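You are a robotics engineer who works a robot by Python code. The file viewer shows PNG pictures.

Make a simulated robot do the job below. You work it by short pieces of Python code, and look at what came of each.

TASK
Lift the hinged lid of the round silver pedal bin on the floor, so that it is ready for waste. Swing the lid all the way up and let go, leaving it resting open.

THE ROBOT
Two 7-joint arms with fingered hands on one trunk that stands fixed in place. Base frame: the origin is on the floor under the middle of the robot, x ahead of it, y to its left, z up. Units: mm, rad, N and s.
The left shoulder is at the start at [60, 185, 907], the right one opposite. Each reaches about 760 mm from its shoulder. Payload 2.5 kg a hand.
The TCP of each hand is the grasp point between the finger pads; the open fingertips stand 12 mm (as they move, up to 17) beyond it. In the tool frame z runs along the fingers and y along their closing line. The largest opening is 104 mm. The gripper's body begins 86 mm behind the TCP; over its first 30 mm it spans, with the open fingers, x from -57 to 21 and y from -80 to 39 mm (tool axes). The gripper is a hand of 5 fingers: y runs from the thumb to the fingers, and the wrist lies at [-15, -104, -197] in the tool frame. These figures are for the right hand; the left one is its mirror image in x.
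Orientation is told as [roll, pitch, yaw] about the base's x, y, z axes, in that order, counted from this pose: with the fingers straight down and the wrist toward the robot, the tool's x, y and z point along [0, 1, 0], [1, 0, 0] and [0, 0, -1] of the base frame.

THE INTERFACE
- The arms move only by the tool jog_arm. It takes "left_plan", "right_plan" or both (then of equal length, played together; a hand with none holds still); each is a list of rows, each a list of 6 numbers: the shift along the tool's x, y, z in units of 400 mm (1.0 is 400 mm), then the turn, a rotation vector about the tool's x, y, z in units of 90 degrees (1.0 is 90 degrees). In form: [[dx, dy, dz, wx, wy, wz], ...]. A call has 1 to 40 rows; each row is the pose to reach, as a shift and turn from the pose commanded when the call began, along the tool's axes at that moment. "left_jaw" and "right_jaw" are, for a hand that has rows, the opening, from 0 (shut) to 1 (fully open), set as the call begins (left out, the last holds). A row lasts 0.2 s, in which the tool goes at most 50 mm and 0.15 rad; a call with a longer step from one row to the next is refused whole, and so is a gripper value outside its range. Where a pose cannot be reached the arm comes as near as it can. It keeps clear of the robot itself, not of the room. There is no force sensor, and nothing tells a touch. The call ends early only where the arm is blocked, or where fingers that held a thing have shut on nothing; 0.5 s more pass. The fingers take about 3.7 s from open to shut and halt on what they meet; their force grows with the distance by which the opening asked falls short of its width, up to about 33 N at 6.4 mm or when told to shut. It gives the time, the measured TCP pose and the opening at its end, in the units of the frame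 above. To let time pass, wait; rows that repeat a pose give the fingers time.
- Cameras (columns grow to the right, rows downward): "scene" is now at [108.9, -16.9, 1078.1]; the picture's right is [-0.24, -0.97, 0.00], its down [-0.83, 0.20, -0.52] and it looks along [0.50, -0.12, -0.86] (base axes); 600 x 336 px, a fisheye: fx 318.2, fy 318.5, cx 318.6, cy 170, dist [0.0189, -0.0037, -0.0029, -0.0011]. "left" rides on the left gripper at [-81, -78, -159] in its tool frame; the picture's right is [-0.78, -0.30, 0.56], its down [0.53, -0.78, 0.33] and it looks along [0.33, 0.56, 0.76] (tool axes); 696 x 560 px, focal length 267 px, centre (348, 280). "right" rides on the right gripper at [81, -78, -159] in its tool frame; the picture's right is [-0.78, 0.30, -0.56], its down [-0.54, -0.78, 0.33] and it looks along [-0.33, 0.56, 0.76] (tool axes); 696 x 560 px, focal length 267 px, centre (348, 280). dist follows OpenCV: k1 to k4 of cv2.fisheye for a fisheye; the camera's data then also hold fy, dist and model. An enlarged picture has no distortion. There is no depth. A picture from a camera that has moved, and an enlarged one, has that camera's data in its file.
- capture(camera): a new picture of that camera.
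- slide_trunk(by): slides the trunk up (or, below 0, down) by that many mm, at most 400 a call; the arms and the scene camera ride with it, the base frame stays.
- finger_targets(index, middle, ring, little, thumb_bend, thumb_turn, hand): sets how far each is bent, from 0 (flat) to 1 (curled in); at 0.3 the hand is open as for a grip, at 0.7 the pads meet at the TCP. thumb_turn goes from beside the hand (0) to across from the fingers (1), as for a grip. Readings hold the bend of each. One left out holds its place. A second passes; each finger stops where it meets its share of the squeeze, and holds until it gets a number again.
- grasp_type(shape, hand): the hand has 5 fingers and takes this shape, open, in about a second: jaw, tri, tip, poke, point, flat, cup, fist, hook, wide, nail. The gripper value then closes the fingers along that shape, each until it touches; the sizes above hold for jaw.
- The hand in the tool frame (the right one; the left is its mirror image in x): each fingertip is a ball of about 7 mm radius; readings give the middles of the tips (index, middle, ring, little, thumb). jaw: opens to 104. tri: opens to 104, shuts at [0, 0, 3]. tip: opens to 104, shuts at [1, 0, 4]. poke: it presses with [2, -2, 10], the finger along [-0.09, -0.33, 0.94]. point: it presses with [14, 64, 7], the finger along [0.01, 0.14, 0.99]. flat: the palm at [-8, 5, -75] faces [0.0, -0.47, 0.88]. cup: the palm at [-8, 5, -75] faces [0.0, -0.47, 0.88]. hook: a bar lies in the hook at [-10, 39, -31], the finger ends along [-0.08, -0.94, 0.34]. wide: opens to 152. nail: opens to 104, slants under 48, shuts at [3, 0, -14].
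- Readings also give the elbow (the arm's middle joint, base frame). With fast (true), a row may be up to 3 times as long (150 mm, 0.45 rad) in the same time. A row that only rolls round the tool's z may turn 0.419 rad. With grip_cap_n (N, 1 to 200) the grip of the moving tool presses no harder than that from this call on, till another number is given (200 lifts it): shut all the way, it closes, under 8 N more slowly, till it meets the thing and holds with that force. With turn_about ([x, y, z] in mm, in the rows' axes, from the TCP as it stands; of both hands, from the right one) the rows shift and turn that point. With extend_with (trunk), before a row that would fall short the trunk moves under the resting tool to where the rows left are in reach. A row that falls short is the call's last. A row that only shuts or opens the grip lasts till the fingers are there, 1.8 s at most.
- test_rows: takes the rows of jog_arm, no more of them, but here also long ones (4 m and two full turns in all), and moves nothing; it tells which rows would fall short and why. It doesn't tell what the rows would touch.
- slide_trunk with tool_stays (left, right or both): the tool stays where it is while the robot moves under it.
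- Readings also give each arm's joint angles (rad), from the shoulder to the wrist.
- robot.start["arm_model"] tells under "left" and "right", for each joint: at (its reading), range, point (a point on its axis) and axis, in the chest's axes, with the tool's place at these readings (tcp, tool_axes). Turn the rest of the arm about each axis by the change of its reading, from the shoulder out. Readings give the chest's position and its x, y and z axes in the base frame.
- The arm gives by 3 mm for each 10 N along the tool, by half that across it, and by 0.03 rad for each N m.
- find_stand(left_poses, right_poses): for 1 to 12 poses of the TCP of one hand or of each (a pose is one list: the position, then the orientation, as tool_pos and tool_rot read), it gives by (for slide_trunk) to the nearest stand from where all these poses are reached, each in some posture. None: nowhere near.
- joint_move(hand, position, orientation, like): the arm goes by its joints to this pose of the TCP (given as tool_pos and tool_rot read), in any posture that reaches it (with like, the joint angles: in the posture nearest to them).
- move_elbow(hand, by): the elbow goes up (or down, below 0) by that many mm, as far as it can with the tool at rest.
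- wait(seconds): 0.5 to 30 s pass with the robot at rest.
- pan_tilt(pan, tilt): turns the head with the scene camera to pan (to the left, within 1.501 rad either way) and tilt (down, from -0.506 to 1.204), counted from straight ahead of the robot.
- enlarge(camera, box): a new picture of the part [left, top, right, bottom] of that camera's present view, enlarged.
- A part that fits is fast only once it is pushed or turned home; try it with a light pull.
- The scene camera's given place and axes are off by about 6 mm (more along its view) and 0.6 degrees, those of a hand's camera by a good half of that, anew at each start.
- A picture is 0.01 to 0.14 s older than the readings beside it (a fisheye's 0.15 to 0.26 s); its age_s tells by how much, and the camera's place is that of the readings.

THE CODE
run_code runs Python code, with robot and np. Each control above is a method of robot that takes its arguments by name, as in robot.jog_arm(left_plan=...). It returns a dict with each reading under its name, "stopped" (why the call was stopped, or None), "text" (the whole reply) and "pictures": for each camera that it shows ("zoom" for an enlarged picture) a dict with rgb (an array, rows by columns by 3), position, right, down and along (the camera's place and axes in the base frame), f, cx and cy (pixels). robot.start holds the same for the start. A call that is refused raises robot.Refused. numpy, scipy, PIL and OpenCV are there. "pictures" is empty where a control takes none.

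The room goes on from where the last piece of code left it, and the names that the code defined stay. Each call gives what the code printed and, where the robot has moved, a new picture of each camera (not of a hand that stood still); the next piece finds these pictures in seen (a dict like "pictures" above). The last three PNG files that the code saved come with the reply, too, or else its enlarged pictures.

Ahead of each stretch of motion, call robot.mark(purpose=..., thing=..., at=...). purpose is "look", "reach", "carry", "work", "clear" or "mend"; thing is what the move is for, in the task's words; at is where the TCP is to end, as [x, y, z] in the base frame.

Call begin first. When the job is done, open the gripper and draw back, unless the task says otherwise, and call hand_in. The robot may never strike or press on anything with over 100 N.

Request:
begin()

```text
The code runs in /workdir/runs/start0.
t: 0.0
left_tool_pos: [465.0, 250.8, 766.7]
left_tool_rot: [-0.001, -0.002, 0.0]
left_grip_width: 103.5
left_shape: jaw
left_bend: [0.3, 0.3, 0.3, 0.3, 0.3, 0.97]
left_fingertips: [[-6.2, 58.1, 3.1], [10.8, 58.6, 4.2], [28.2, 59.8, 0.8], [43.4, 57.2, -19.3], [0.1, -59.2, 1.7]]
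left_joint angles: [0.726, 0.6, -0.087, 2.023, 0.665, -1.969, 0.344]
left_elbow: [224.3, 337.1, 752.2]
right_tool_pos: [496.5, -165.7, 740.3]
right_tool_rot: [0.001, 0.0, 0.0]
right_grip_width: 103.7
right_shape: jaw
right_bend: [0.3, 0.3, 0.3, 0.3, 0.3, 0.97]
right_fingertips: [[5.4, 56.9, 2.7], [-10.4, 58.3, 3.4], [-27.8, 58.9, -0.3], [-42.4, 56.6, -19.4], [-0.6, -58.6, 2.1]]
right_joint angles: [1.134, 0.806, -0.899, 1.932, -2.271, 1.593, -2.274]
right_elbow: [249.1, -368.0, 835.5]
trunk travel left (down, up): [-302.0, 638.0]
chest position: [-0.9, -0.2, 907.9]
chest axes: [[1.0, 0.0, 0.0], [0.0, 1.0, 0.0], [0.0, 0.0, 1.0]]
head pan, tilt: [-0.241, 1.028]
at 0 s; pictures: scene, right, left
```

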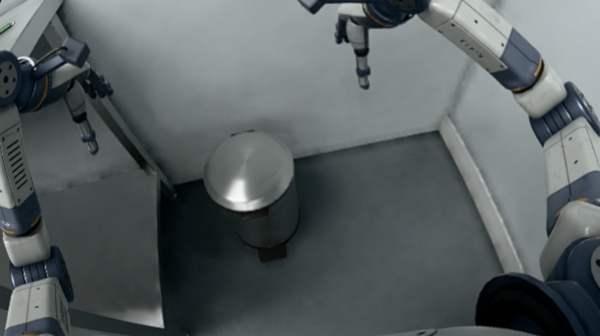

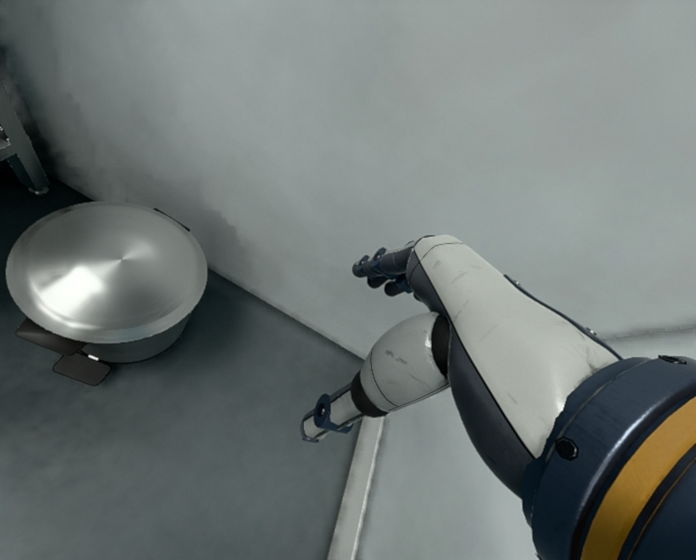

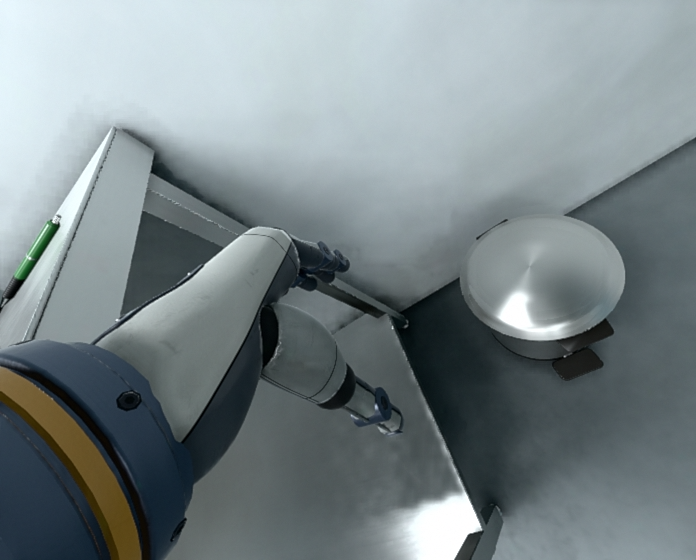

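```python
from PIL import Image
import json
s=robot.start
print(s.keys())
for k,v in s['pictures'].items():
    print(k,{a:b for a,b in v.items() if a!='rgb'})
print(s['arm_model'])
zs=robot.enlarge(camera='scene',box=[180,115,330,275])['pictures']['zoom']
zr=robot.enlarge(camera='right',box=[0,185,225,400])['pictures']['zoom']
zl=robot.enlarge(camera='left',box=[445,195,645,395])['pictures']['zoom']
for n,z in (('zs',zs),('zr',zr),('zl',zl)):
    print(n,z['rgb'].shape,{a:b for a,b in z.items() if a!='rgb'})
    Image.fromarray(z['rgb']).save(n+'.png')
```

```text
dict_keys(['stopped', 'text', 't', 'left_tool_pos', 'left_tool_rot', 'left_grip_width', 'left_shape', 'left_bend', 'left_fingertips', 'left_joint angles', 'left_elbow', 'right_tool_pos', 'right_tool_rot', 'right_grip_width', 'right_shape', 'right_bend', 'right_fingertips', 'right_joint angles', 'right_elbow', 'trunk travel left (down, up)', 'chest position', 'chest axes', 'head pan, tilt', 'pictures', 'arm_model'])
scene {'position': array([ 108.9,  -16.9, 1078.1]), 'right': array([-0.2384, -0.9712,  0.    ]), 'down': array([-0.8319,  0.2043, -0.5159]), 'along': array([ 0.501 , -0.123 , -0.8566]), 'f': 318.2, 'cx': 318.6, 'cy': 170.0, 'fy': 318.5, 'dist': array([ 0.0189, -0.0037, -0.0029, -0.0011]), 'model': 'fisheye', 'age_s': 0.223}
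right {'position': array([418.5, -84.8, 899.5]), 'right': array([ 0.2962, -0.7761,  0.5568]), 'down': array([-0.7774, -0.5345, -0.3316]), 'along': array([ 0.555 , -0.3346, -0.7617]), 'f': 266.7, 'cx': 348.0, 'cy': 280.0, 'age_s': 0.038}
left {'position': array([385.6, 167.2, 925. ]), 'right': array([-0.2963, -0.7761, -0.5566]), 'down': array([-0.7761,  0.5353, -0.3333]), 'along': array([ 0.5567,  0.3332, -0.761 ]), 'f': 266.7, 'cx': 348.0, 'cy': 280.0, 'age_s': 0.02}
{'left': {'at': [0.72606, 0.60127, -0.08657, 2.02266, 0.66445, -1.96821, 0.34418], 'range': [[-1.15192, 2.96706], [-0.40143, 2.56563], [-2.56563, 2.56563], [0.03491, 2.51327], [-2.86234, 2.86234], [-2.00713, 2.00713], [-3.00197, 3.00197]], 'point': [[60.0, 126.2, 0.0], [60.0, 185.0, 0.0], [104.3, 230.8, -50.0], [223.4, 336.3, -154.0], [278.3, 320.0, -90.5], [359.7, 265.0, 56.5], [392.8, 265.0, 12.6]], 'axis': [[0.0, -1.0, 0.0], [0.7479, 0.0, 0.6639], [-0.5475, -0.5656, 0.6167], [0.3094, -0.8216, -0.4789], [-0.4605, 0.3111, -0.8314], [-0.2694, -0.9414, -0.2031], [-0.6017, -0.0001, 0.7987]], 'slides': [False, False, False, False, False, False, False], 'tcp': [464.1, 250.0, -140.8], 'tool_axes': [[-0.0001, 1.0, 0.0], [1.0, 0.0001, -0.0001], [-0.0001, 0.0, -1.0]]}, 'right': {'at': [1.13516, 0.80687, -0.89972, 1.93243, -2.27102, 1.59314, -2.27486], 'range': [[-1.15192, 2.96706], [-0.40143, 2.56563], [-2.56563, 2.56563], [0.03491, 2.51327], [-2.86234, 2.86234], [-2.00713, 2.00713], [-3.00197, 3.00197]], 'point': [[60.0, -126.2, 0.0], [60.0, -185.0, 0.0], [110.8, -243.5, -23.6], [244.8, -369.1, -72.3], [303.9, -315.4, -41.6], [392.8, -180.6, 30.4], [425.9, -180.6, -13.5]], 'axis': [[0.0, -1.0, 0.0], [-0.422, 0.0, -0.9066], [0.6272, -0.7221, -0.292], [-0.0766, -0.4302, 0.8995], [0.503, 0.7622, 0.4074], [-0.609, 0.6471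, -0.4587], [0.6019, 0.0004, -0.7986]], 'slides': [False, False, False, False, False, False, False], 'tcp': [497.3, -165.5, -166.8], 'tool_axes': [[-0.0005, 1.0, 0.0001], [1.0, 0.0005, 0.0001], [0.0001, 0.0001, -1.0]]}}
zs (600, 600, 3) {'position': array([ 108.9,  -16.9, 1078.1]), 'right': array([-0.2384, -0.9712,  0.    ]), 'down': array([-0.8319,  0.2043, -0.5159]), 'along': array([ 0.501 , -0.123 , -0.8566]), 'f': 1090.1, 'cx': 542.1, 'cy': 202.4, 'age_s': 0.223}
zr (560, 696, 3) {'position': array([418.5, -84.8, 899.5]), 'right': array([ 0.2962, -0.7761,  0.5568]), 'down': array([-0.7774, -0.5345, -0.3316]), 'along': array([ 0.555 , -0.3346, -0.7617]), 'f': 694.6, 'cx': 906.4, 'cy': 247.4, 'age_s': 0.038}
zl (560, 696, 3) {'position': array([385.6, 167.2, 925. ]), 'right': array([-0.2963, -0.7761, -0.5566]), 'down': array([-0.7761,  0.5353, -0.3333]), 'along': array([ 0.5567,  0.3332, -0.761 ]), 'f': 746.7, 'cx': -203.6, 'cy': 238.0, 'age_s': 0.02}
at 0 s; pictures: zs.png, zr.png, zl.png
```

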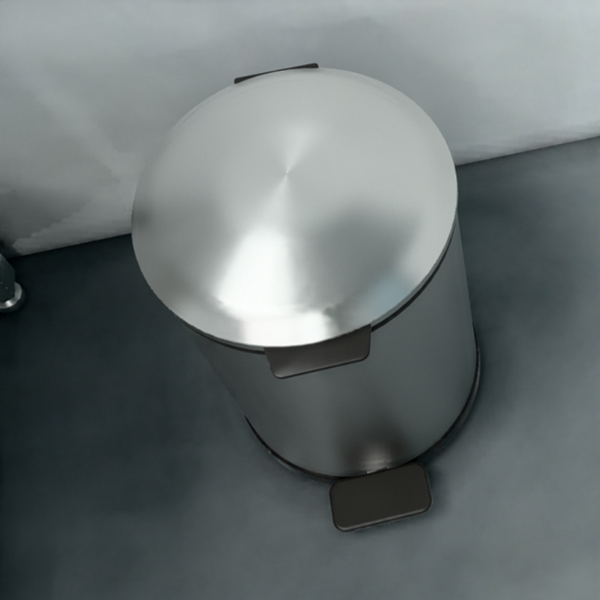

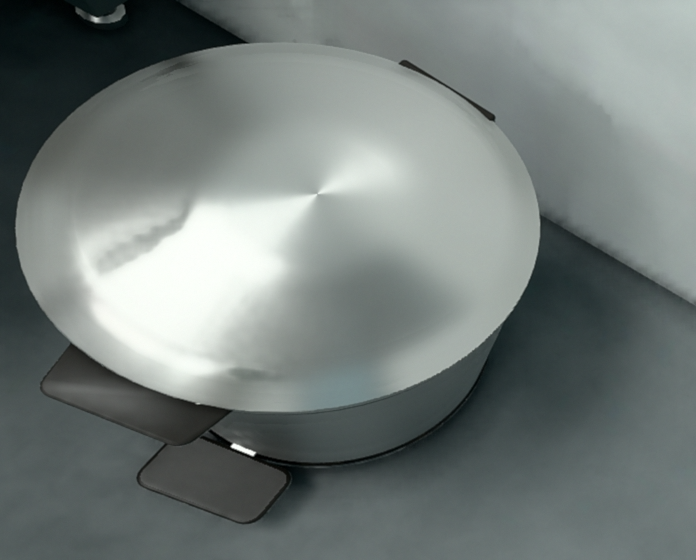

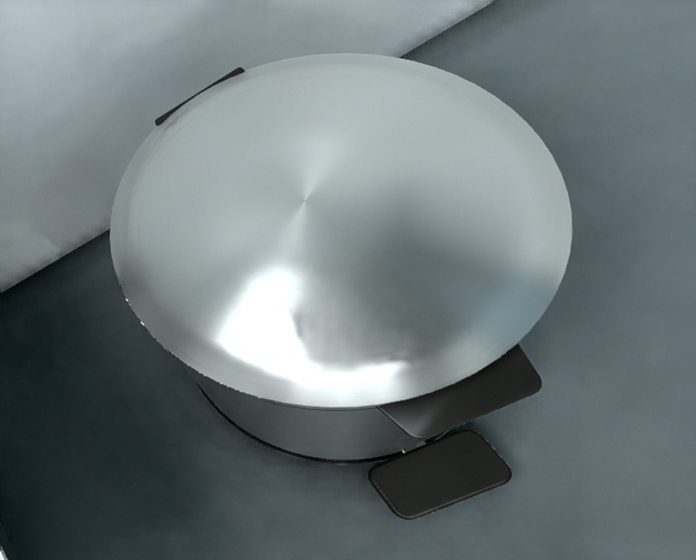

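```python
def ray(c,u,v):
    d=np.array(c['along'])+np.array(c['right'])*(u-c['cx'])/c['f']+np.array(c['down'])*(v-c['cy'])/c['f']
    return np.array(c['position'],float),d/np.linalg.norm(d)
def tri(obs):
    A=np.zeros((3,3));b=np.zeros(3);R=[]
    for c,u,v in obs:
        p,d=ray(c,u,v);M=np.eye(3)-np.outer(d,d);A+=M;b+=M@p;R.append((p,M))
    X=np.linalg.solve(A,b)
    return X.round(1),[round(float(np.linalg.norm(M@(X-p))),1) for p,M in R]
def proj(c,X):
    d=np.array(X,float)-np.array(c['position']);z=d@np.array(c['along'])
    return np.stack([c['cx']+c['f']*(d@np.array(c['right']))/z,c['cy']+c['f']*(d@np.array(c['down']))/z],-1)
def onz(c,u,v,z):
    p,d=ray(c,u,v);return p+d*(z-p[2])/d[2]
F={'apex':[(287,173),(318,194),(305,201)],'hl':[(235,80),(402,62),(157,123)],'hr':[(318,65),(495,119),(243,69)],
'tfl':[(275,379),(37,389),(417,441)],'tfr':[(369,358),(180,449),(545,387)],'trl':[(265,347),(71,344),(379,407)],'trr':[(371,325),(233,410),(519,345)],
'pedal':[(381,497),(214,480),(440,474)]}
for k,(a,b,c) in F.items():
    print(k,tri([(zs,*a),(zr,*b),(zl,*c)]),tri([(zr,*b),(zl,*c)]))
print('wall foot',[onz(zs,*p,0).round() for p in [(20,255),(130,234),(460,165),(598,137)]])
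print([onz(zr,*p,0).round() for p in [(180,3),(545,217),(694,303)]])
print([onz(zl,*p,0).round() for p in [(2,291),(108,231),(405,57),(494,1)]])
```

```text
apex (array([567.4,  63.3, 408.1]), [2.4, 0.8, 1.9]) (array([567.7,  64.4, 404.5]), [0.1, 0.1])
hl (array([684.8,  95.9, 378.5]), [3.0, 1.6, 2.3]) (array([686.6,  97.1, 372.2]), [0.2, 0.2])
hr (array([685.7,  29.4, 376.7]), [3.0, 1.6, 2.2]) (array([687.2,  30.1, 371.1]), [0.3, 0.3])
tfl (array([427.5,  96.3, 372.5]), [2.1, 1.1, 1.0]) (array([427.4,  97.3, 372.9]), [0.0, 0.0])
tfr (array([426.7,  31.4, 373.8]), [2.6, 1.6, 1.5]) (array([426.5,  32.7, 374.2]), [0.8, 0.8])
trl (array([450.9, 100.2, 375.6]), [2.6, 0.9, 1.7]) (array([450.6, 101.7, 374.2]), [0.1, 0.1])
trr (array([451.3,  25.9, 372.5]), [2.5, 1.1, 1.5]) (array([451.1,  27.2, 371.8]), [0.3, 0.3])
pedal (array([419.4,  61.8,  84.6]), [3.2, 2.2, 1.8]) (array([419.3,  63.4,  87. ]), [1.2, 1.2])
wall foot [array([812., 414.,   0.]), array([810., 292.,   0.]), array([813., -90.,   0.]), array([ 812., -259.,    0.])]
[array([799., 403.,   0.]), array([796.,  -4.,   0.]), array([ 796., -216.,    0.])]
[array([800., 323.,  -0.]), array([797., 171.,   0.]), array([ 796., -183.,    0.]), array([ 800., -275.,    0.])]
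at 0 s; pictures: none, as the robot has not moved
```

```python
z1=robot.enlarge(camera='scene',box=[228,190,283,235])['pictures']['zoom']
z2=robot.enlarge(camera='right',box=[5,300,125,395])['pictures']['zoom']
z3=robot.enlarge(camera='left',box=[530,300,640,390])['pictures']['zoom']
for n,z in (('z1',z1),('z2',z2),('z3',z3)):
    print(n,z['rgb'].shape,z['f'],z['cx'],z['cy'])
    im=(255*(z['rgb']/255.)**0.55).astype(np.uint8)
    Image.fromarray(im).save(n+'.png')
```

```text
z1 (600, 600, 3) 2238.2 757.3 -8.2
z2 (560, 696, 3) 1546.6 1989.4 -111.5
z3 (560, 696, 3) 1659.2 -1126.7 -124.4
at 0 s; pictures: z1.png, z2.png, z3.png
```

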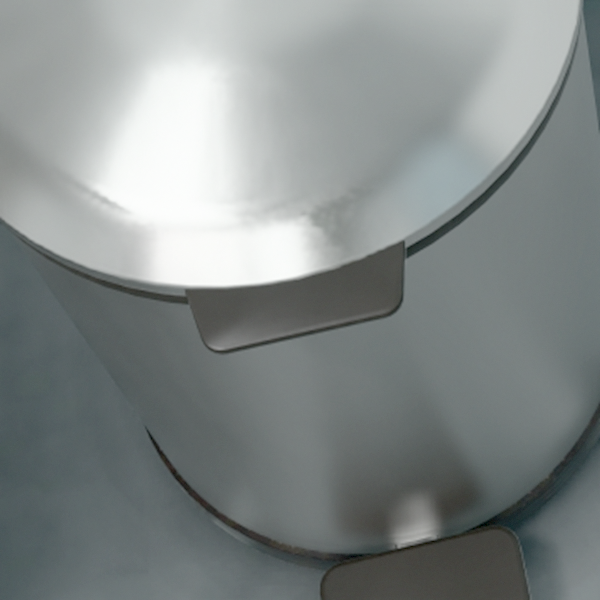

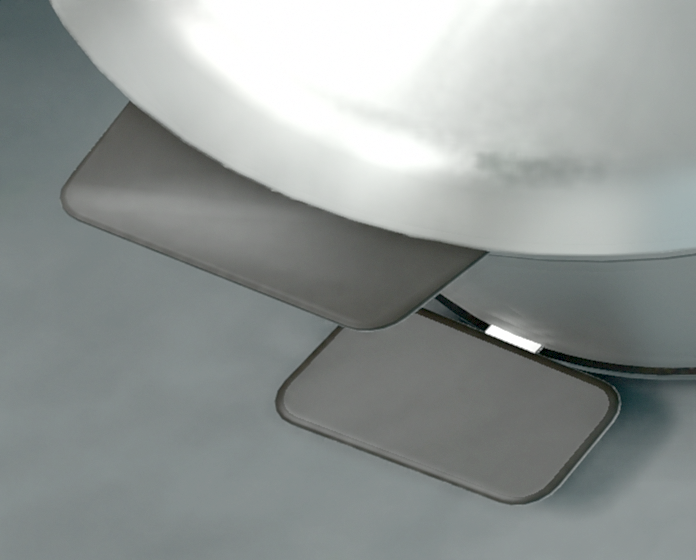

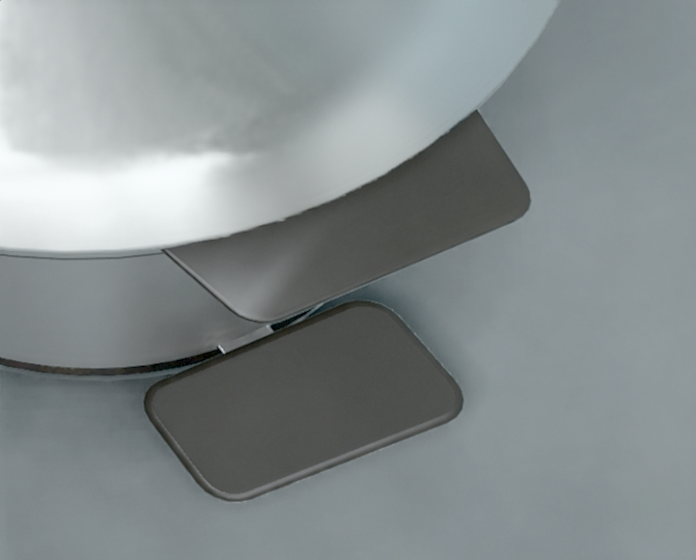

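```python
h1=robot.enlarge(camera='scene',box=[215,110,270,160])['pictures']['zoom']
h2=robot.enlarge(camera='right',box=[115,175,230,270])['pictures']['zoom']
h3=robot.enlarge(camera='left',box=[445,190,555,280])['pictures']['zoom']
for n,z in (('h1',h1),('h2',h2),('h3',h3)):
    im=(255*(z['rgb']/255.)**0.6).astype(np.uint8)
    Image.fromarray(im).save(n+'.png')
from scipy.optimize import least_squares
rim={'s':(zs,[(132,228),(150,160),(200,103),(300,67),(380,81),(440,131),(457,190),(440,256),(400,303),(290,347),(200,328),(150,285)]),
'r':(zr,[(16,232),(42,150),(130,76),(277,42),(400,64),(500,128),(540,226),(500,324),(400,389),(275,412),(150,388),(50,321)]),
'l':(zl,[(110,235),(140,149),(250,70),(350,53),(450,72),(540,138),(572,226),(540,320),(450,385),(335,407),(200,373),(130,302)])}
def res(p,keys):
    out=[]
    for k in keys:
        c,pts=rim[k]
        for u,v in pts:
            X=onz(c,u,v,p[2]);out.append(np.hypot(X[0]-p[0],X[1]-p[1])-p[3])
    return out
for keys in ('rl','srl'):
    r=least_squares(res,[567,64,375,120],args=(keys,));print(r.x.round(1),np.round(r.fun,1))
print(tri([(z2,131,102),(z3,163,251)]),tri([(z2,488,251),(z3,477,110)]))
print(tri([(z1,186,289),(z2,131,102),(z3,163,251)]),tri([(z1,406,241),(z2,488,251),(z3,477,110)]))
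for c,pts in ((z2,[(80,222),(200,270),(340,325)]),(z3,[(290,316),(400,270),(515,221)]),(z1,[(230,353),(385,318)])):
    print([onz(c,*p,373).round(1) for p in pts])
```

```text
[566.9  64.1 374.3 121. ] [ 0.2 -0.3 -0.3  0.4 -0.4  0.4  0.3  0.  -0.5  0.3 -0.1  0.7  0.7 -0.8
 -0.4  0.5  0.5 -0.3 -0.4  0.2 -0.3 -0.3  0.6 -0.5]
[567.   63.  376.5 121.1] [-1.3 -1.   2.1  4.4  3.2  2.5  1.6  1.5  1.   0.3 -2.  -1.5  0.6 -0.1
 -0.4 -0.3 -1.5 -1.  -1.1 -0.9 -1.   0.2  0.1  1.1  1.1 -1.3 -2.1 -1.6
 -1.7 -2.1 -1.6 -0.2  0.1  0.7  1.9  0.5]
(array([451.3, 102.3, 372.4]), [0.0, 0.0]) (array([451.3,  27.2, 373. ]), [0.2, 0.2])
(array([451.5, 101. , 374.2]), [2.3, 0.8, 1.6]) (array([451.5,  25.9, 373.9]), [2.7, 1.3, 1.5])
[array([426. ,  91.2, 373. ]), array([425.8,  67.9, 373. ]), array([425.7,  39.5, 373. ])]
[array([426.3,  89.1, 373. ]), array([426.2,  63.7, 373. ]), array([426.4,  38. , 373. ])]
[array([426.2,  87.2, 373. ]), array([426.3,  34.8, 373. ])]
at 0 s; pictures: h1.png, h2.png, h3.png
```

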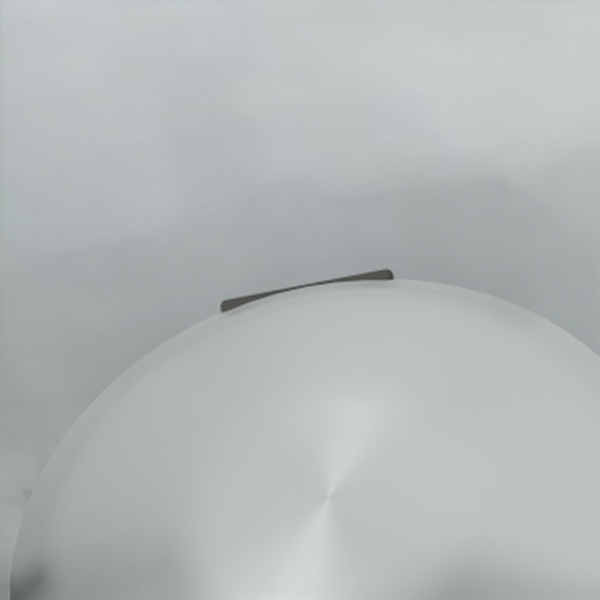

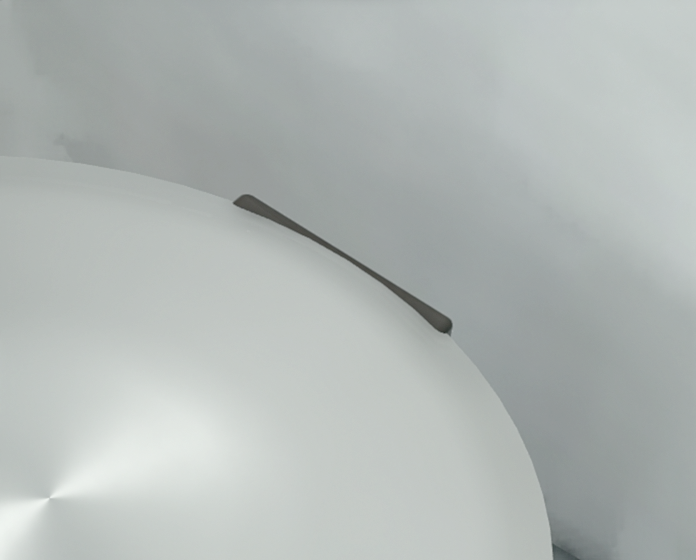

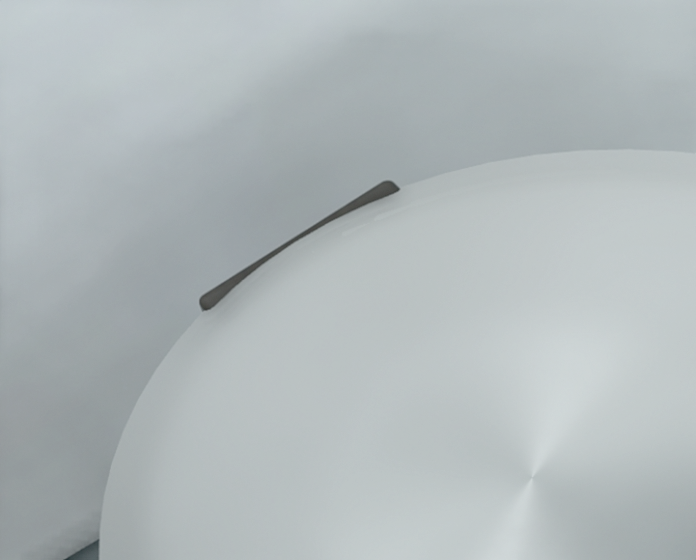

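```python
t1=robot.enlarge(camera='scene',box=[0,0,260,336])['pictures']['zoom']
t2=robot.enlarge(camera='scene',box=[0,0,130,130])['pictures']['zoom']
t3=robot.enlarge(camera='scene',box=[280,0,440,110])['pictures']['zoom']
for n,z in (('t1',t1),('t2',t2),('t3',t3)):
    print(n,z['rgb'].shape,{a:b for a,b in z.items() if a!='rgb'})
    im=(255*(z['rgb']/255.)**0.7).astype(np.uint8)
    Image.fromarray(im).save(n+'.png')
import cv2
def rayf(c,u,v):
    K=np.array([[c['f'],0,c['cx']],[0,c['fy'],c['cy']],[0,0,1]])
    p=cv2.fisheye.undistortPoints(np.array([[[u,v]]],float),K,np.array(c['dist'],float))[0,0]
    d=c['along']+c['right']*p[0]+c['down']*p[1]
    return np.array(c['position'],float),d/np.linalg.norm(d)
_ray=ray
def ray(c,u,v):
    return rayf(c,u,v) if c.get('model')=='fisheye' else _ray(c,u,v)
S0=s['pictures']['scene'];L0=s['pictures']['left'];R0=s['pictures']['right']
print('right wall foot',[onz(S0,*p,0).round() for p in [(440,131),(470,195),(503,270)]],[onz(R0,*p,0).round() for p in [(361,420),(329,558)]])
```

```text
t1 (600, 600, 3) {'position': array([ 108.9,  -16.9, 1078.1]), 'right': array([-0.2384, -0.9712,  0.    ]), 'down': array([-0.8319,  0.2043, -0.5159]), 'along': array([ 0.501 , -0.123 , -0.8566]), 'f': 193.9, 'cx': 415.7, 'cy': 415.7, 'age_s': 0.223}
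t2 (600, 600, 3) {'position': array([ 108.9,  -16.9, 1078.1]), 'right': array([-0.2384, -0.9712,  0.    ]), 'down': array([-0.8319,  0.2043, -0.5159]), 'along': array([ 0.501 , -0.123 , -0.8566]), 'f': 299.7, 'cx': 642.5, 'cy': 642.5, 'age_s': 0.223}
t3 (600, 600, 3) {'position': array([ 108.9,  -16.9, 1078.1]), 'right': array([-0.2384, -0.9712,  0.    ]), 'down': array([-0.8319,  0.2043, -0.5159]), 'along': array([ 0.501 , -0.123 , -0.8566]), 'f': 1039.4, 'cx': 139.1, 'cy': 721.5, 'age_s': 0.223}
right wall foot [array([ 808., -754.,    0.]), array([ 478., -741.,    0.]), array([ 146., -743.,    0.])] [array([ 578., -731.,    0.]), array([ 202., -741.,    0.])]
at 0 s; pictures: t1.png, t2.png, t3.png
```

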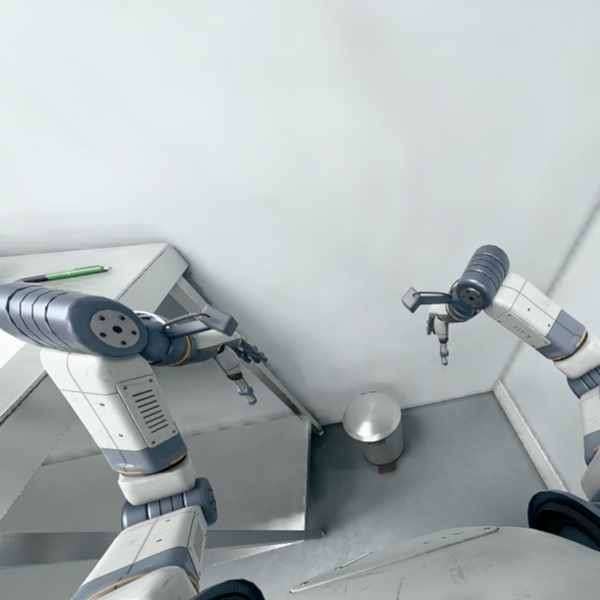

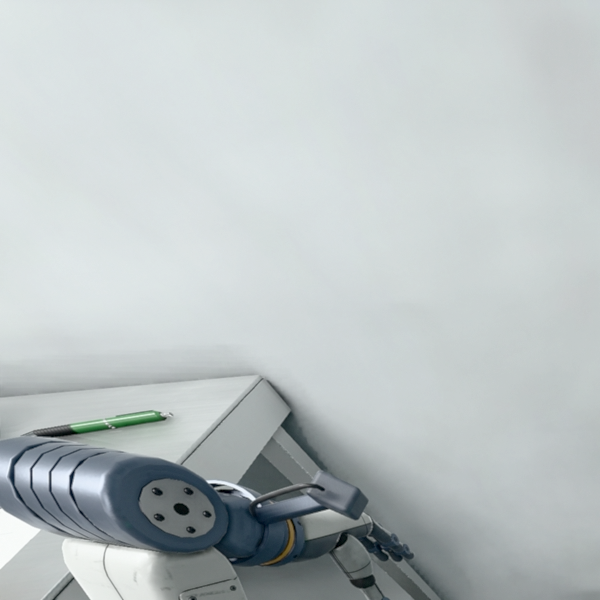

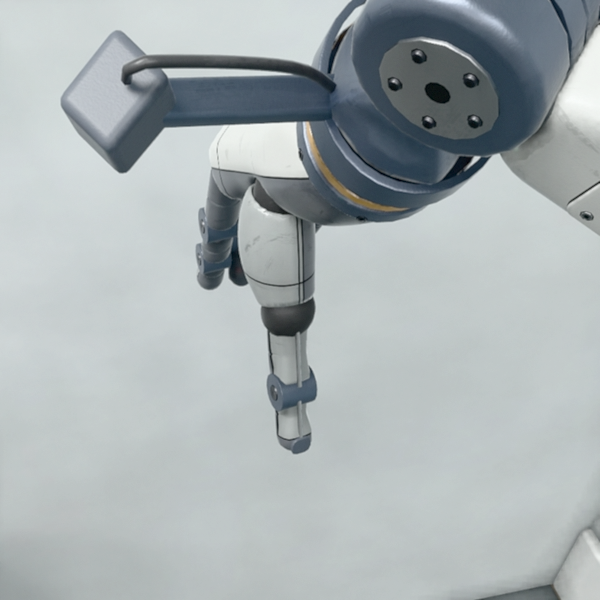

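```python
print('table corner',tri([(t2,260,376),(L0,114,127)]), tri([(t2,291,410),(L0,154,151)]))
print('pen',tri([(t2,172,414),(L0,58,216)]))
print('shelf corners',tri([(t1,310,418),(L0,388,316)]),tri([(t1,305,530),(L0,482,530)]))
print('feet',tri([(t1,320,433),(L0,405,324)]),tri([(t1,323,534),(L0,497,510)]))
zt=tri([(t2,260,376),(L0,114,127)])[0][2]
print([onz(L0,*p,zt).round() for p in [(70,230),(28,335)]],[onz(t1,*p,zt).round() for p in [(118,298),(22,350)]])
from scipy.spatial.transform import Rotation as Rot, Slerp
R00=np.array([[0,1,0],[1,0,0],[0,0,-1.]]).T
def rpy2R(r): return Rot.from_euler('xyz',r).as_matrix()@R00
def R2rpy(R): return Rot.from_matrix(R@R00.T).as_euler('xyz')
Ry=lambda d:Rot.from_euler('y',d,degrees=True).as_matrix()
Rz=lambda d:Rot.from_euler('z',d,degrees=True).as_matrix()
H=np.array([684,64,369.])
def lidpose(th,beta,psi,p0):
    R=Ry(th)@Ry(beta)@Rz(psi)@Ry(-90)@R00
    return H+Ry(th)@(np.array(p0,float)-H),R
AM=s['arm_model']['right']
def fk(q,cz):
    R=np.eye(3);t=np.zeros(3);pts=[]
    for i in range(7):
        a=np.array(AM['axis'][i]);a=a/np.linalg.norm(a);p=np.array(AM['point'][i])
        pts.append(R@p+t+[0,0,cz])
        Ri=Rot.from_rotvec(a*(q[i]-AM['at'][i])).as_matrix()
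        t=R@(p-Ri@p)+t;R=R@Ri
    return R@np.array(AM['tcp'])+t+[0,0,cz],R@np.array(AM['tool_axes']).T,np.array(pts)
lo,hi=np.array(AM['range']).T
def ik(P,R,q0,cz,w=2.0):
    def f(q):
        p,r,_=fk(q,cz)
        return np.r_[p-P,300*Rot.from_matrix(r@R.T).as_rotvec(),w*(q-q0)]
    r=least_squares(f,np.clip(q0,lo+1e-3,hi-1e-3),bounds=(lo,hi))
    return r.x,np.linalg.norm(r.fun[:6])
q=np.array(AM['at']);q[3]=0.035;pts=fk(q,0)[2];print('max shoulder-wrist',np.linalg.norm(pts[5]-pts[1]))
for psi in (0,20,35):
  print('psi',psi)
  poses=[]
  for th,be in ((0,25),(20,14),(40,2),(60,-10),(80,-21),(90,-27),(100,-33),(105,-36)):
    P,R=lidpose(th,be,psi,[435,55,371])
    W=P+R@[-15,-104,-197]
    poses.append([*P,*R2rpy(R)])
    print(th,be,P.round(),W.round(),[round(np.linalg.norm(W-[60,-185,z])) for z in (760,700,650)])
  for n in (6,7,8):
    print(robot.find_stand(right_poses=[list(map(float,p)) for p in poses[:n]])['text'])
```

```text
table corner (array([808.5, 405.3, 897.9]), [1.0, 1.0]) (array([814. , 406.4, 852.4]), [0.7, 0.7])
pen (array([672.3, 448.7, 904.9]), [0.6, 0.6])
shelf corners (array([692.2, 375.8, 263.3]), [7.3, 7.3]) (array([217.8, 399.6, 209. ]), [3.1, 3.1])
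feet (array([722.3, 404. ,  62. ]), [0.9, 0.9]) (array([203.9, 402.2,  31.3]), [2.7, 2.7])
[array([617., 406., 898.]), array([512., 397., 898.])] [array([564., 396., 898.]), array([444., 453., 898.])]
max shoulder-wrist 530.5344040439946
psi 0
0 25 [435.  55. 371.] [213.  40. 360.] [484, 435, 397]
20 14 [451.  55. 456.] [229.  40. 480.] [397, 357, 329]
40 2 [495.  55. 531.] [279.  40. 585.] [359, 334, 320]
60 -10 [561.  55. 586.] [355.  40. 670.] [382, 372, 371]
80 -21 [643.  55. 615.] [452.  40. 730.] [453, 453, 459]
90 -27 [686.  55. 618.] [504.  40. 746.] [498, 500, 507]
100 -33 [729.  55. 614.] [557.  40. 755.] [545, 548, 555]
105 -36 [750.  55. 609.] [583.  40. 756.] [569, 572, 579]
by: -200.0
by: None
by: None
psi 20
0 25 [435.  55. 371.] [228. -26. 353.] [468, 417, 376]
20 14 [451.  55. 456.] [243. -26. 470.] [378, 334, 302]
40 2 [495.  55. 531.] [291. -26. 574.] [337, 307, 291]
60 -10 [561.  55. 586.] [366. -26. 657.] [360, 347, 345]
80 -21 [643.  55. 615.] [461. -26. 715.] [433, 431, 436]
90 -27 [686.  55. 618.] [512. -26. 731.] [480, 480, 485]
100 -33 [729.  55. 614.] [563. -26. 739.] [528, 529, 535]
105 -36 [750.  55. 609.] [589. -26. 740.] [552, 553, 559]
by: -200.0
by: None
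by: None
psi 35
0 25 [435.  55. 371.] [253. -70. 341.] [475, 423, 382]
20 14 [451.  55. 456.] [266. -70. 455.] [385, 340, 306]
40 2 [495.  55. 531.] [311. -70. 556.] [344, 312, 292]
60 -10 [561.  55. 586.] [383. -70. 636.] [365, 349, 343]
80 -21 [643.  55. 615.] [475. -70. 692.] [436, 431, 433]
90 -27 [686.  55. 618.] [524. -70. 707.] [481, 478, 481]
100 -33 [729.  55. 614.] [574. -70. 714.] [528, 527, 530]
105 -36 [750.  55. 609.] [599. -70. 714.] [553, 551, 554]
by: -200.0
by: None
by: None
at 0 s; pictures: scene
```

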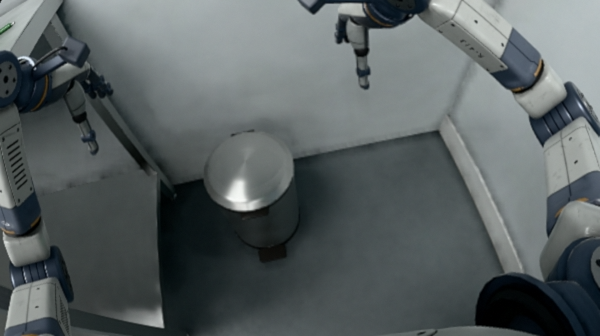

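```python
e1=robot.enlarge(camera='left',box=[420,470,530,560])['pictures']['zoom']
e2=robot.enlarge(camera='scene',box=[0,216,120,336])['pictures']['zoom']
e3=robot.enlarge(camera='left',box=[0,100,430,440])['pictures']['zoom']
for n,z in (('e1',e1),('e2',e2),('e3',e3)):
    print(n,z['rgb'].shape,z['f'],z['cx'],z['cy'])
    im=(255*(z['rgb']/255.)**0.6).astype(np.uint8)
    Image.fromarray(im).save(n+'.png')
E=np.array([224.3,337.1,752.2]);a=np.array([0.3094,-0.8216,-0.4789])
print(proj(e2,[E,E+40*a,E-40*a]))
```

```text
e1 (560, 696, 3) 1659.2 -442.2 -1182.2
e2 (600, 600, 3) 543.5 991.0 -3.4
e3 (560, 696, 3) 431.6 563.3 296.2
[[303.25876885 264.15127525]
 [409.70681894 229.77266278]
 [175.54272543 305.39862886]]
at 0 s; pictures: e1.png, e2.png, e3.png
```

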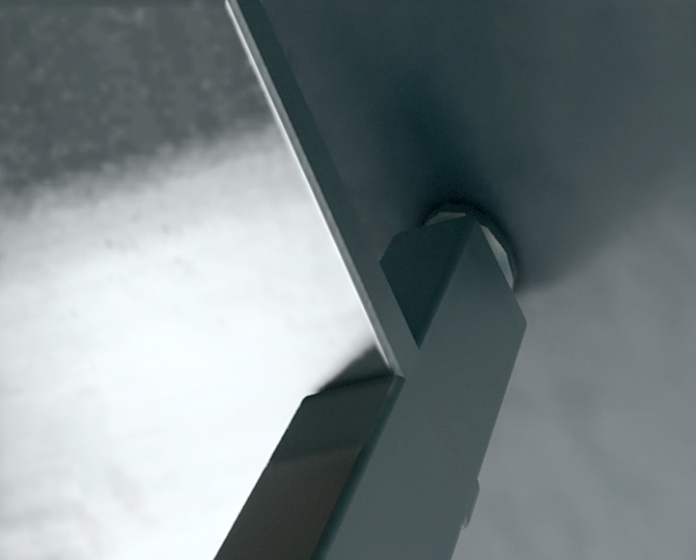

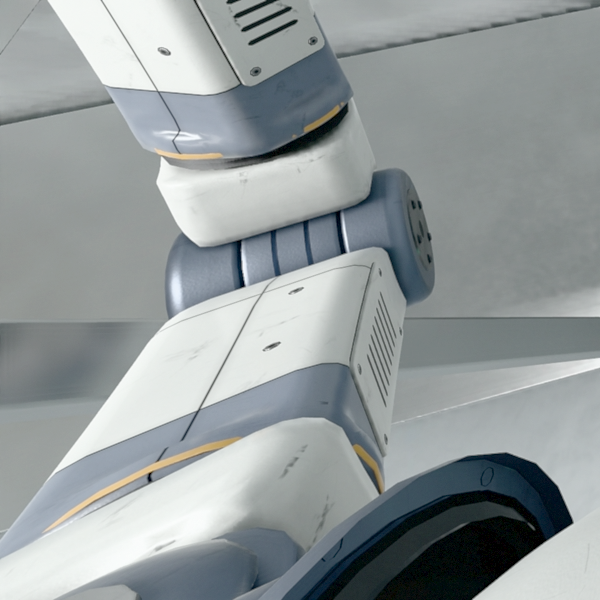

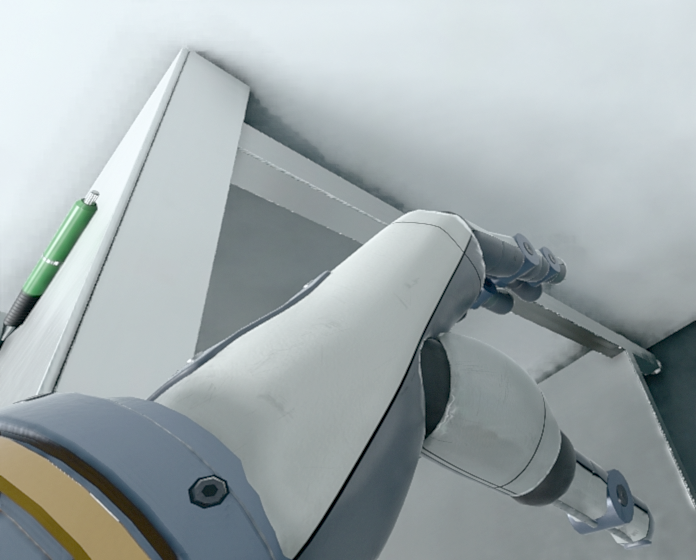

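```python
def vline(obs):
    A=[];b=[]
    for c,u,v in obs:
        p,d=ray(c,u,v);n=np.array([-d[1],d[0]]);A.append(n);b.append(n@p[:2])
    return np.linalg.solve(A,b).round(1)
print('leg near corner',vline([(e1,318,555),(e2,20,320)]),vline([(e1,402,380),(e2,590,317)]),vline([(e1,452,555),(e2,20,404)]))
print([onz(e1,*p,0).round() for p in [(455,203),(497,218),(518,270)]])
print([onz(e3,*p,898).round() for p in [(186,50),(110,235),(45,390)]],[onz(e3,*p,852).round() for p in [(250,88),(195,355)]])
for psi,yy in ((0,48),(15,48),(30,48)):
  for th,be in ((95,-25),(95,-30),(95,-35),(100,-35),(100,-40),(100,-45),(105,-45),(105,-50),(105,-55)):
    P,R=lidpose(th,be,psi,[437,yy,371])
    W=P+R@[-15,-104,-197]
    print(psi,th,be,P.round(),W.round(),round(np.linalg.norm(W-[60,-185,707])),robot.find_stand(right_poses=[list(map(float,[*P,*R2rpy(R)]))])['text'])
```

```text
leg near corner [213.6 403.5] [217.  396.9] [180.8 401.5]
[array([212., 416.,   0.]), array([204., 403.,   0.]), array([188., 404.,   0.])]
[array([789., 393., 898.]), array([590., 391., 898.]), array([507., 393., 898.])] [array([812., 405., 852.]), array([541., 403., 852.])]
0 95 -25 [708.  48. 615.] [542.  33. 764.] 532 by: None
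0 95 -30 [708.  48. 615.] [530.  33. 749.] 520 by: None
0 95 -35 [708.  48. 615.] [519.  33. 733.] 509 by: None
0 100 -35 [729.  48. 612.] [551.  33. 746.] 539 by: None
0 100 -40 [729.  48. 612.] [540.  33. 731.] 528 by: None
0 100 -45 [729.  48. 612.] [531.  33. 714.] 519 by: None
0 105 -45 [750.  48. 607.] [561.  33. 726.] 547 by: None
0 105 -50 [750.  48. 607.] [552.  33. 709.] 538 by: None
0 105 -55 [750.  48. 607.] [544.  33. 691.] 531 by: None
15 95 -25 [708.  48. 615.] [546. -17. 754.] 516 by: None
15 95 -30 [708.  48. 615.] [534. -17. 740.] 504 by: -200.0
15 95 -35 [708.  48. 615.] [524. -17. 724.] 494 by: -200.0
15 100 -35 [729.  48. 612.] [556. -17. 737.] 524 by: None
15 100 -40 [729.  48. 612.] [546. -17. 721.] 514 by: None
15 100 -45 [729.  48. 612.] [537. -17. 705.] 505 by: -200.0
15 105 -45 [750.  48. 607.] [567. -17. 716.] 534 by: None
15 105 -50 [750.  48. 607.] [558. -17. 700.] 525 by: None
15 105 -55 [750.  48. 607.] [550. -17. 683.] 519 by: None
30 95 -25 [708.  48. 615.] [554. -63. 733.] 509 by: None
30 95 -30 [708.  48. 615.] [544. -63. 719.] 499 by: -200.0
30 95 -35 [708.  48. 615.] [536. -63. 704.] 491 by: -200.0
30 100 -35 [729.  48. 612.] [566. -63. 716.] 520 by: None
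30 100 -40 [729.  48. 612.] [557. -63. 701.] 512 by: None
30 100 -45 [729.  48. 612.] [550. -63. 686.] 505 by: -200.0
30 105 -45 [750.  48. 607.] [578. -63. 696.] 532 by: None
30 105 -50 [750.  48. 607.] [571. -63. 681.] 526 by: None
30 105 -55 [750.  48. 607.] [565. -63. 665.] 521 by: None
at 0 s; pictures: scene
```

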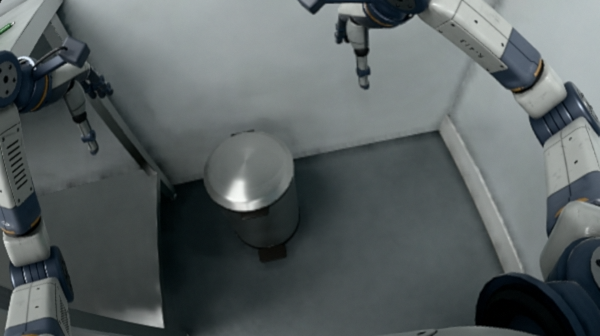

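```python
def rows_for(P0,R0_,poses):
    out=[]
    for P,R in poses:
        out.append([*map(float,R0_.T@(P-P0)/400),*map(float,Rot.from_matrix(R0_.T@R).as_rotvec()/(np.pi/2))])
    return out
def bez(pts,t):
    pts=[np.array(p,float) for p in pts]
    while len(pts)>1: pts=[a*(1-t)+b*t for a,b in zip(pts,pts[1:])]
    return pts[0]
def ease(n,a=0.25,b=0.25):
    t=(np.arange(n)+0.5)/n
    v=np.minimum(1,np.minimum(t/a if a else 1,(1-t)/b if b else 1))
    return np.cumsum(v)/v.sum()
def approach(P0,R0_,P1,R1,n=17):
    sl=Slerp([0,1],Rot.from_matrix([R0_,R1]))
    return [(bez([P0,P0+[-55,60,-50],P1+[-22,-45,25],P1],t),sl(min(1,t)).as_matrix()) for t in ease(n,0.2,0.25)]
Pst=np.array(s['right_tool_pos']);Rst=rpy2R(s['right_tool_rot'])
Pg,Rg=lidpose(0,20,12,[438,58,371]);Ppre=np.array([400,51,375.])
path=approach(Pst-[0,0,200],Rst,Ppre,Rg)+[(Pg,Rg)]
def sched(th): return np.interp(th,[0,80,100,110],[20,-26,-41,-52]),np.interp(th,[0,90],[12,24])
for th in range(5,106,5):
    be,ps=sched(th);path.append(lidpose(th,be,ps,[436,58,371]))
q=np.array(AM['at'])
for P,R in path:
    q,e=ik(P,R,q,707.9);pts=fk(q,707.9)[2]
    print(P.round(),q.round(2),round(e,1),'elbow',pts[3].round(),'wrist',pts[5].round(),'cam',(P+R@[81,-78,-159]).round())
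print(robot.find_stand(right_poses=[list(map(float,[*P,*R2rpy(R)])) for P,R in [path[i] for i in (8,12,14,16,17,22,26,30,34,35)]])['text'])
tp=[(P+[0,0,200],R) for P,R in path[29:]]
print(robot.test_rows(right_plan=rows_for(Pst,Rst,tp))['text'])
```

```text
[ 495. -164.  539.] [ 1.12  0.82 -0.9   1.96 -2.29  1.58 -2.26] 0.0 elbow [ 242. -371.  634.] wrist [ 388. -179.  734.] cam [414. -83. 697.]
[ 489. -157.  533.] [ 1.08  0.83 -0.91  2.02 -2.33  1.56 -2.21] 0.0 elbow [ 236. -374.  628.] wrist [ 374. -175.  725.] cam [402. -78. 689.]
[ 480. -146.  524.] [ 1.02  0.85 -0.92  2.13 -2.43  1.52 -2.14] 0.0 elbow [ 228. -378.  620.] wrist [ 352. -166.  707.] cam [382. -69. 674.]
[ 467. -130.  511.] [ 0.94  0.87 -0.96  2.24 -2.61  1.48 -2.04] 0.0 elbow [ 218. -380.  606.] wrist [ 324. -154.  681.] cam [355. -56. 652.]
[ 455. -112.  497.] [ 0.84  0.85 -1.03  2.33 -2.82  1.46 -1.94] 0.0 elbow [ 209. -377.  589.] wrist [ 297. -140.  652.] cam [330. -42. 628.]
[443. -94. 482.] [ 2.12  0.45 -2.57  2.37 -2.86  1.24 -0.72] 4.4 elbow [ 281. -293.  822.] wrist [ 273. -122.  625.] cam [306. -26. 602.]
[432. -76. 467.] [ 2.03  0.23 -2.57  2.37 -2.86  1.46 -0.54] 16.6 elbow [ 305. -237.  811.] wrist [250. -93. 600.] cam [283. -11. 575.]
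[422. -57. 452.] [ 1.91  0.06 -2.57  2.34 -2.86  1.67 -0.43] 22.6 elbow [ 320. -190.  783.] wrist [227. -71. 570.] cam [263.   5. 547.]
[413. -38. 438.] [ 1.79 -0.07 -2.57  2.27 -2.86  1.84 -0.38] 27.8 elbow [ 326. -155.  749.] wrist [208. -51. 541.] cam [246.  21. 518.]
[406. -20. 424.] [ 1.67 -0.17 -2.57  2.18 -2.86  1.97 -0.36] 34.8 elbow [ 324. -128.  718.] wrist [193. -30. 515.] cam [231.  36. 489.]
[400.  -3. 411.] [ 1.61 -0.24 -2.57  2.08 -2.86  2.01 -0.37] 46.0 elbow [ 320. -109.  701.] wrist [191. -10. 497.] cam [220.  51. 461.]
[397.  13. 400.] [ 1.56 -0.31 -2.57  1.96 -2.86  2.01 -0.39] 62.3 elbow [314. -93. 688.] wrist [193.  11. 482.] cam [212.  65. 433.]
[396.  28. 389.] [ 1.52 -0.36 -2.57  1.86 -2.86  2.01 -0.42] 80.3 elbow [307. -79. 677.] wrist [196.  31. 469.] cam [208.  78. 406.]
[396.  39. 382.] [ 1.49 -0.4  -2.57  1.78 -2.86  2.01 -0.44] 95.7 elbow [302. -70. 671.] wrist [198.  47. 462.] cam [208.  87. 386.]
[398.  46. 378.] [ 1.49 -0.4  -2.57  1.76 -2.86  2.01 -0.44] 107.4 elbow [302. -70. 671.] wrist [203.  49. 461.] cam [209.  93. 371.]
[399.  50. 376.] [ 1.49 -0.4  -2.57  1.75 -2.86  2.01 -0.43] 114.9 elbow [302. -70. 671.] wrist [205.  51. 460.] cam [211.  96. 363.]
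[400.  51. 375.] [ 1.49 -0.4  -2.57  1.74 -2.86  2.01 -0.43] 117.4 elbow [302. -70. 671.] wrist [206.  51. 460.] cam [211.  97. 361.]
[438.  58. 371.] [ 1.47 -0.4  -2.57  1.67 -2.86  2.01 -0.44] 113.3 elbow [301. -70. 666.] wrist [219.  59. 455.] cam [249. 104. 357.]
[437.  58. 393.] [ 1.52 -0.4  -2.57  1.73 -2.86  2.01 -0.42] 95.9 elbow [303. -70. 680.] wrist [218.  52. 465.] cam [248. 102. 385.]
[440.  58. 414.] [ 1.58 -0.4  -2.57  1.78 -2.86  2.01 -0.39] 78.9 elbow [304. -70. 693.] wrist [218.  46. 475.] cam [250. 100. 414.]
[445.  58. 435.] [ 1.63 -0.4  -2.57  1.83 -2.86  2.01 -0.37] 63.1 elbow [305. -70. 705.] wrist [219.  40. 485.] cam [255.  98. 442.]
[452.  58. 456.] [ 1.69 -0.39 -2.57  1.88 -2.86  1.99 -0.34] 49.6 elbow [306. -72. 721.] wrist [223.  32. 496.] cam [261.  96. 470.]
[460.  58. 476.] [ 1.77 -0.37 -2.57  1.93 -2.86  1.93 -0.3 ] 38.3 elbow [307. -78. 741.] wrist [234.  23. 512.] cam [270.  94. 498.]
[470.  58. 495.] [ 1.86 -0.34 -2.57  1.97 -2.86  1.85 -0.27] 29.3 elbow [306. -85. 763.] wrist [247.  15. 529.] cam [281.  92. 524.]
[482.  58. 513.] [ 1.95 -0.31 -2.57  1.99 -2.86  1.75 -0.24] 22.6 elbow [303. -93. 785.] wrist [262.   8. 548.] cam [293.  90. 549.]
[495.  58. 530.] [ 2.03 -0.27 -2.57  2.   -2.86  1.64 -0.22] 18.1 elbow [ 298. -102.  807.] wrist [278.   2. 568.] cam [308.  88. 574.]
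[510.  58. 546.] [ 2.1  -0.24 -2.57  1.99 -2.86  1.51 -0.21] 15.6 elbow [ 292. -111.  826.] wrist [296.  -2. 589.] cam [324.  86. 596.]
[526.  58. 560.] [ 2.17 -0.2  -2.57  1.97 -2.86  1.38 -0.21] 14.5 elbow [ 287. -121.  841.] wrist [315.  -5. 609.] cam [342.  84. 618.]
[543.  58. 573.] [ 2.21 -0.16 -2.57  1.92 -2.86  1.25 -0.22] 14.0 elbow [ 283. -132.  852.] wrist [335.  -8. 629.] cam [361.  82. 638.]
[562.  58. 585.] [ 2.23 -0.12 -2.57  1.86 -2.86  1.11 -0.24] 13.4 elbow [ 281. -142.  859.] wrist [357. -11. 647.] cam [382.  80. 656.]
[581.  58. 595.] [ 2.24 -0.08 -2.57  1.77 -2.86  0.97 -0.27] 12.2 elbow [ 281. -152.  861.] wrist [380. -14. 663.] cam [404.  78. 673.]
[601.  58. 603.] [ 2.23 -0.05 -2.57  1.68 -2.86  0.84 -0.3 ] 10.2 elbow [ 283. -160.  860.] wrist [404. -18. 677.] cam [427.  76. 688.]
[622.  58. 609.] [ 2.02  0.19 -2.26  1.57 -2.86  0.78 -0.72] 4.3 elbow [ 307. -220.  812.] wrist [430. -27. 688.] cam [451.  74. 701.]
[643.  58. 614.] [ 2.    0.17 -2.27  1.45 -2.83  0.65 -0.75] 0.0 elbow [ 309. -216.  808.] wrist [455. -32. 695.] cam [475.  71. 712.]
[664.  58. 616.] [ 1.98  0.13 -2.28  1.31 -2.77  0.54 -0.78] 0.0 elbow [ 312. -206.  803.] wrist [479. -34. 701.] cam [499.  69. 718.]
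[686.  58. 617.] [ 1.96  0.08 -2.32  1.14 -2.69  0.41 -0.82] 0.0 elbow [ 316. -192.  797.] wrist [503. -36. 704.] cam [523.  67. 723.]
[708.  58. 616.] [ 1.93 -0.01 -2.42  0.95 -2.53  0.27 -0.87] 0.0 elbow [ 318. -169.  789.] wrist [526. -36. 707.] cam [547.  67. 725.]
[729.  58. 613.] [ 1.87 -0.12 -2.57  0.7  -1.99  0.12 -1.28] 0.3 elbow [ 320. -143.  770.] wrist [550. -36. 708.] cam [570.  67. 725.]
[750.  58. 608.] [ 1.61 -0.16 -1.95  0.28 -1.45  0.26 -2.5 ] 1.0 elbow [ 324. -124.  711.] wrist [569. -36. 702.] cam [591.  67. 719.]
by: -200.0
right hand would fall short: row 1, 2, 3, 4, 10 (row 1: joint 5 at its end (1 is at the shoulder); short by 55.0 mm and 0.192 rad; another posture of the arm reaches the last pose; with extend_with the robot looks for a place from which the rows are in reach)
right fingertips at the last pose, as now bent (base frame): [[800.0, 65.0, 838.0], [805.0, 50.0, 832.0], [807.0, 33.0, 829.0], [799.0, 11.0, 838.0], [701.0, 59.0, 776.0]]
at 0 s; pictures: scene
```

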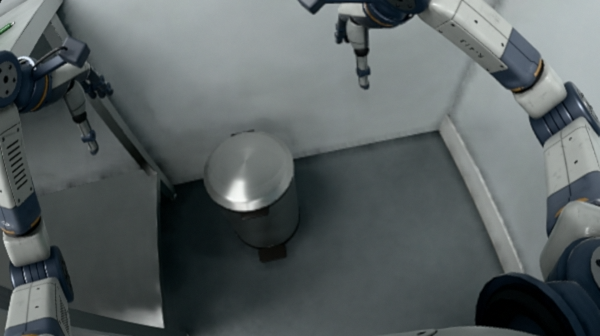

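```python
rng=np.random.default_rng(0)
def ik_el(P,R,q0,cz,sw,wsw=30):
    # swivel: 0 = elbow down/back, + = outward
    def f(q):
        p,r,pts=fk(q,cz)
        return np.r_[p-P,300*Rot.from_matrix(r@R.T).as_rotvec(),wsw*(swivel(pts)-sw),0.05*(q-q0)]
    r=least_squares(f,np.clip(q0,lo+1e-3,hi-1e-3),bounds=(lo,hi),max_nfev=60)
    return r.x,np.linalg.norm(r.fun[:7])
def swivel(pts):
    S,E,W=pts[1],pts[3],pts[5];a=(W-S)/np.linalg.norm(W-S)
    o=np.array([0,-1,0.]);o=o-a*(o@a);o/=np.linalg.norm(o);d=np.cross(a,o)
    return np.arctan2((E-S)@o,(E-S)@d)
print('start swivel',np.degrees(swivel(fk(np.array(AM['at']),0)[2])))
for be,psi in ((20,12),(25,30),(25,45)):
    P,R=lidpose(0,be,psi,[438,55,371])
    for sw in (20,45,70):
        sols=[]
        for q5,q6,q7 in ((-2.3,-1,-2.3),(2.3,1,-1),(-0.5,-1,2),(0.5,1,0.5),(2.5,-1,-2),(-0.5,1,1)):
            q,e=ik_el(P,R,np.array([0.2,0.3,-1,1.5,q5,q6,q7]),707.9,np.radians(sw))
            if e<0.5 and not any(np.abs(q-x).max()<0.1 for x in sols): sols.append(q)
        for q in sols: print(be,psi,sw,q.round(2),fk(q,707.9)[2][3].round())
```

```text
start swivel 64.52677384010063
20 12 20 [-0.19 -0.15 -0.53  1.31  0.35  0.76 -0.5 ] [  28. -136.  444.]
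20 12 20 [-0.19 -0.15 -0.53  1.31 -2.79 -0.76  2.64] [  28. -136.  444.]
20 12 45 [-0.02  0.05 -0.87  1.31  0.89  0.92 -0.79] [  67. -184.  437.]
20 12 45 [-0.02  0.05 -0.87  1.31 -2.25 -0.92  2.35] [  67. -184.  437.]
20 12 70 [ 0.21  0.18 -1.25  1.31  1.31  1.16 -0.93] [ 122. -215.  446.]
20 12 70 [ 0.21  0.18 -1.25  1.31 -1.83 -1.16  2.21] [ 122. -215.  446.]
25 30 20 [-0.17 -0.02 -0.46  1.43 -0.    0.55  0.12] [  31. -171.  439.]
25 30 45 [-0.01  0.2  -0.81  1.43  0.73  0.66 -0.36] [  72. -226.  441.]
25 30 45 [-0.01  0.2  -0.81  1.43 -2.42 -0.66  2.78] [  72. -226.  441.]
25 30 70 [ 0.24  0.35 -1.22  1.43  1.22  0.9  -0.59] [ 128. -261.  457.]
25 30 70 [ 0.24  0.35 -1.22  1.43 -1.92 -0.9   2.55] [ 128. -261.  457.]
25 45 20 [-0.08  0.04 -0.4   1.31 -0.35  0.7   0.67] [  58. -188.  437.]
25 45 20 [-0.08  0.04 -0.4   1.31  2.79 -0.69 -2.47] [  58. -188.  437.]
25 45 45 [ 0.07  0.26 -0.77  1.31 -2.82 -0.69 -2.9 ] [  93. -240.  445.]
25 45 45 [ 0.07  0.26 -0.77  1.31  0.32  0.69  0.25] [  93. -240.  445.]
25 45 70 [ 0.3   0.4  -1.2   1.31  0.9   0.85 -0.07] [ 142. -273.  465.]
at 0 s; pictures: none, as the robot has not moved
```

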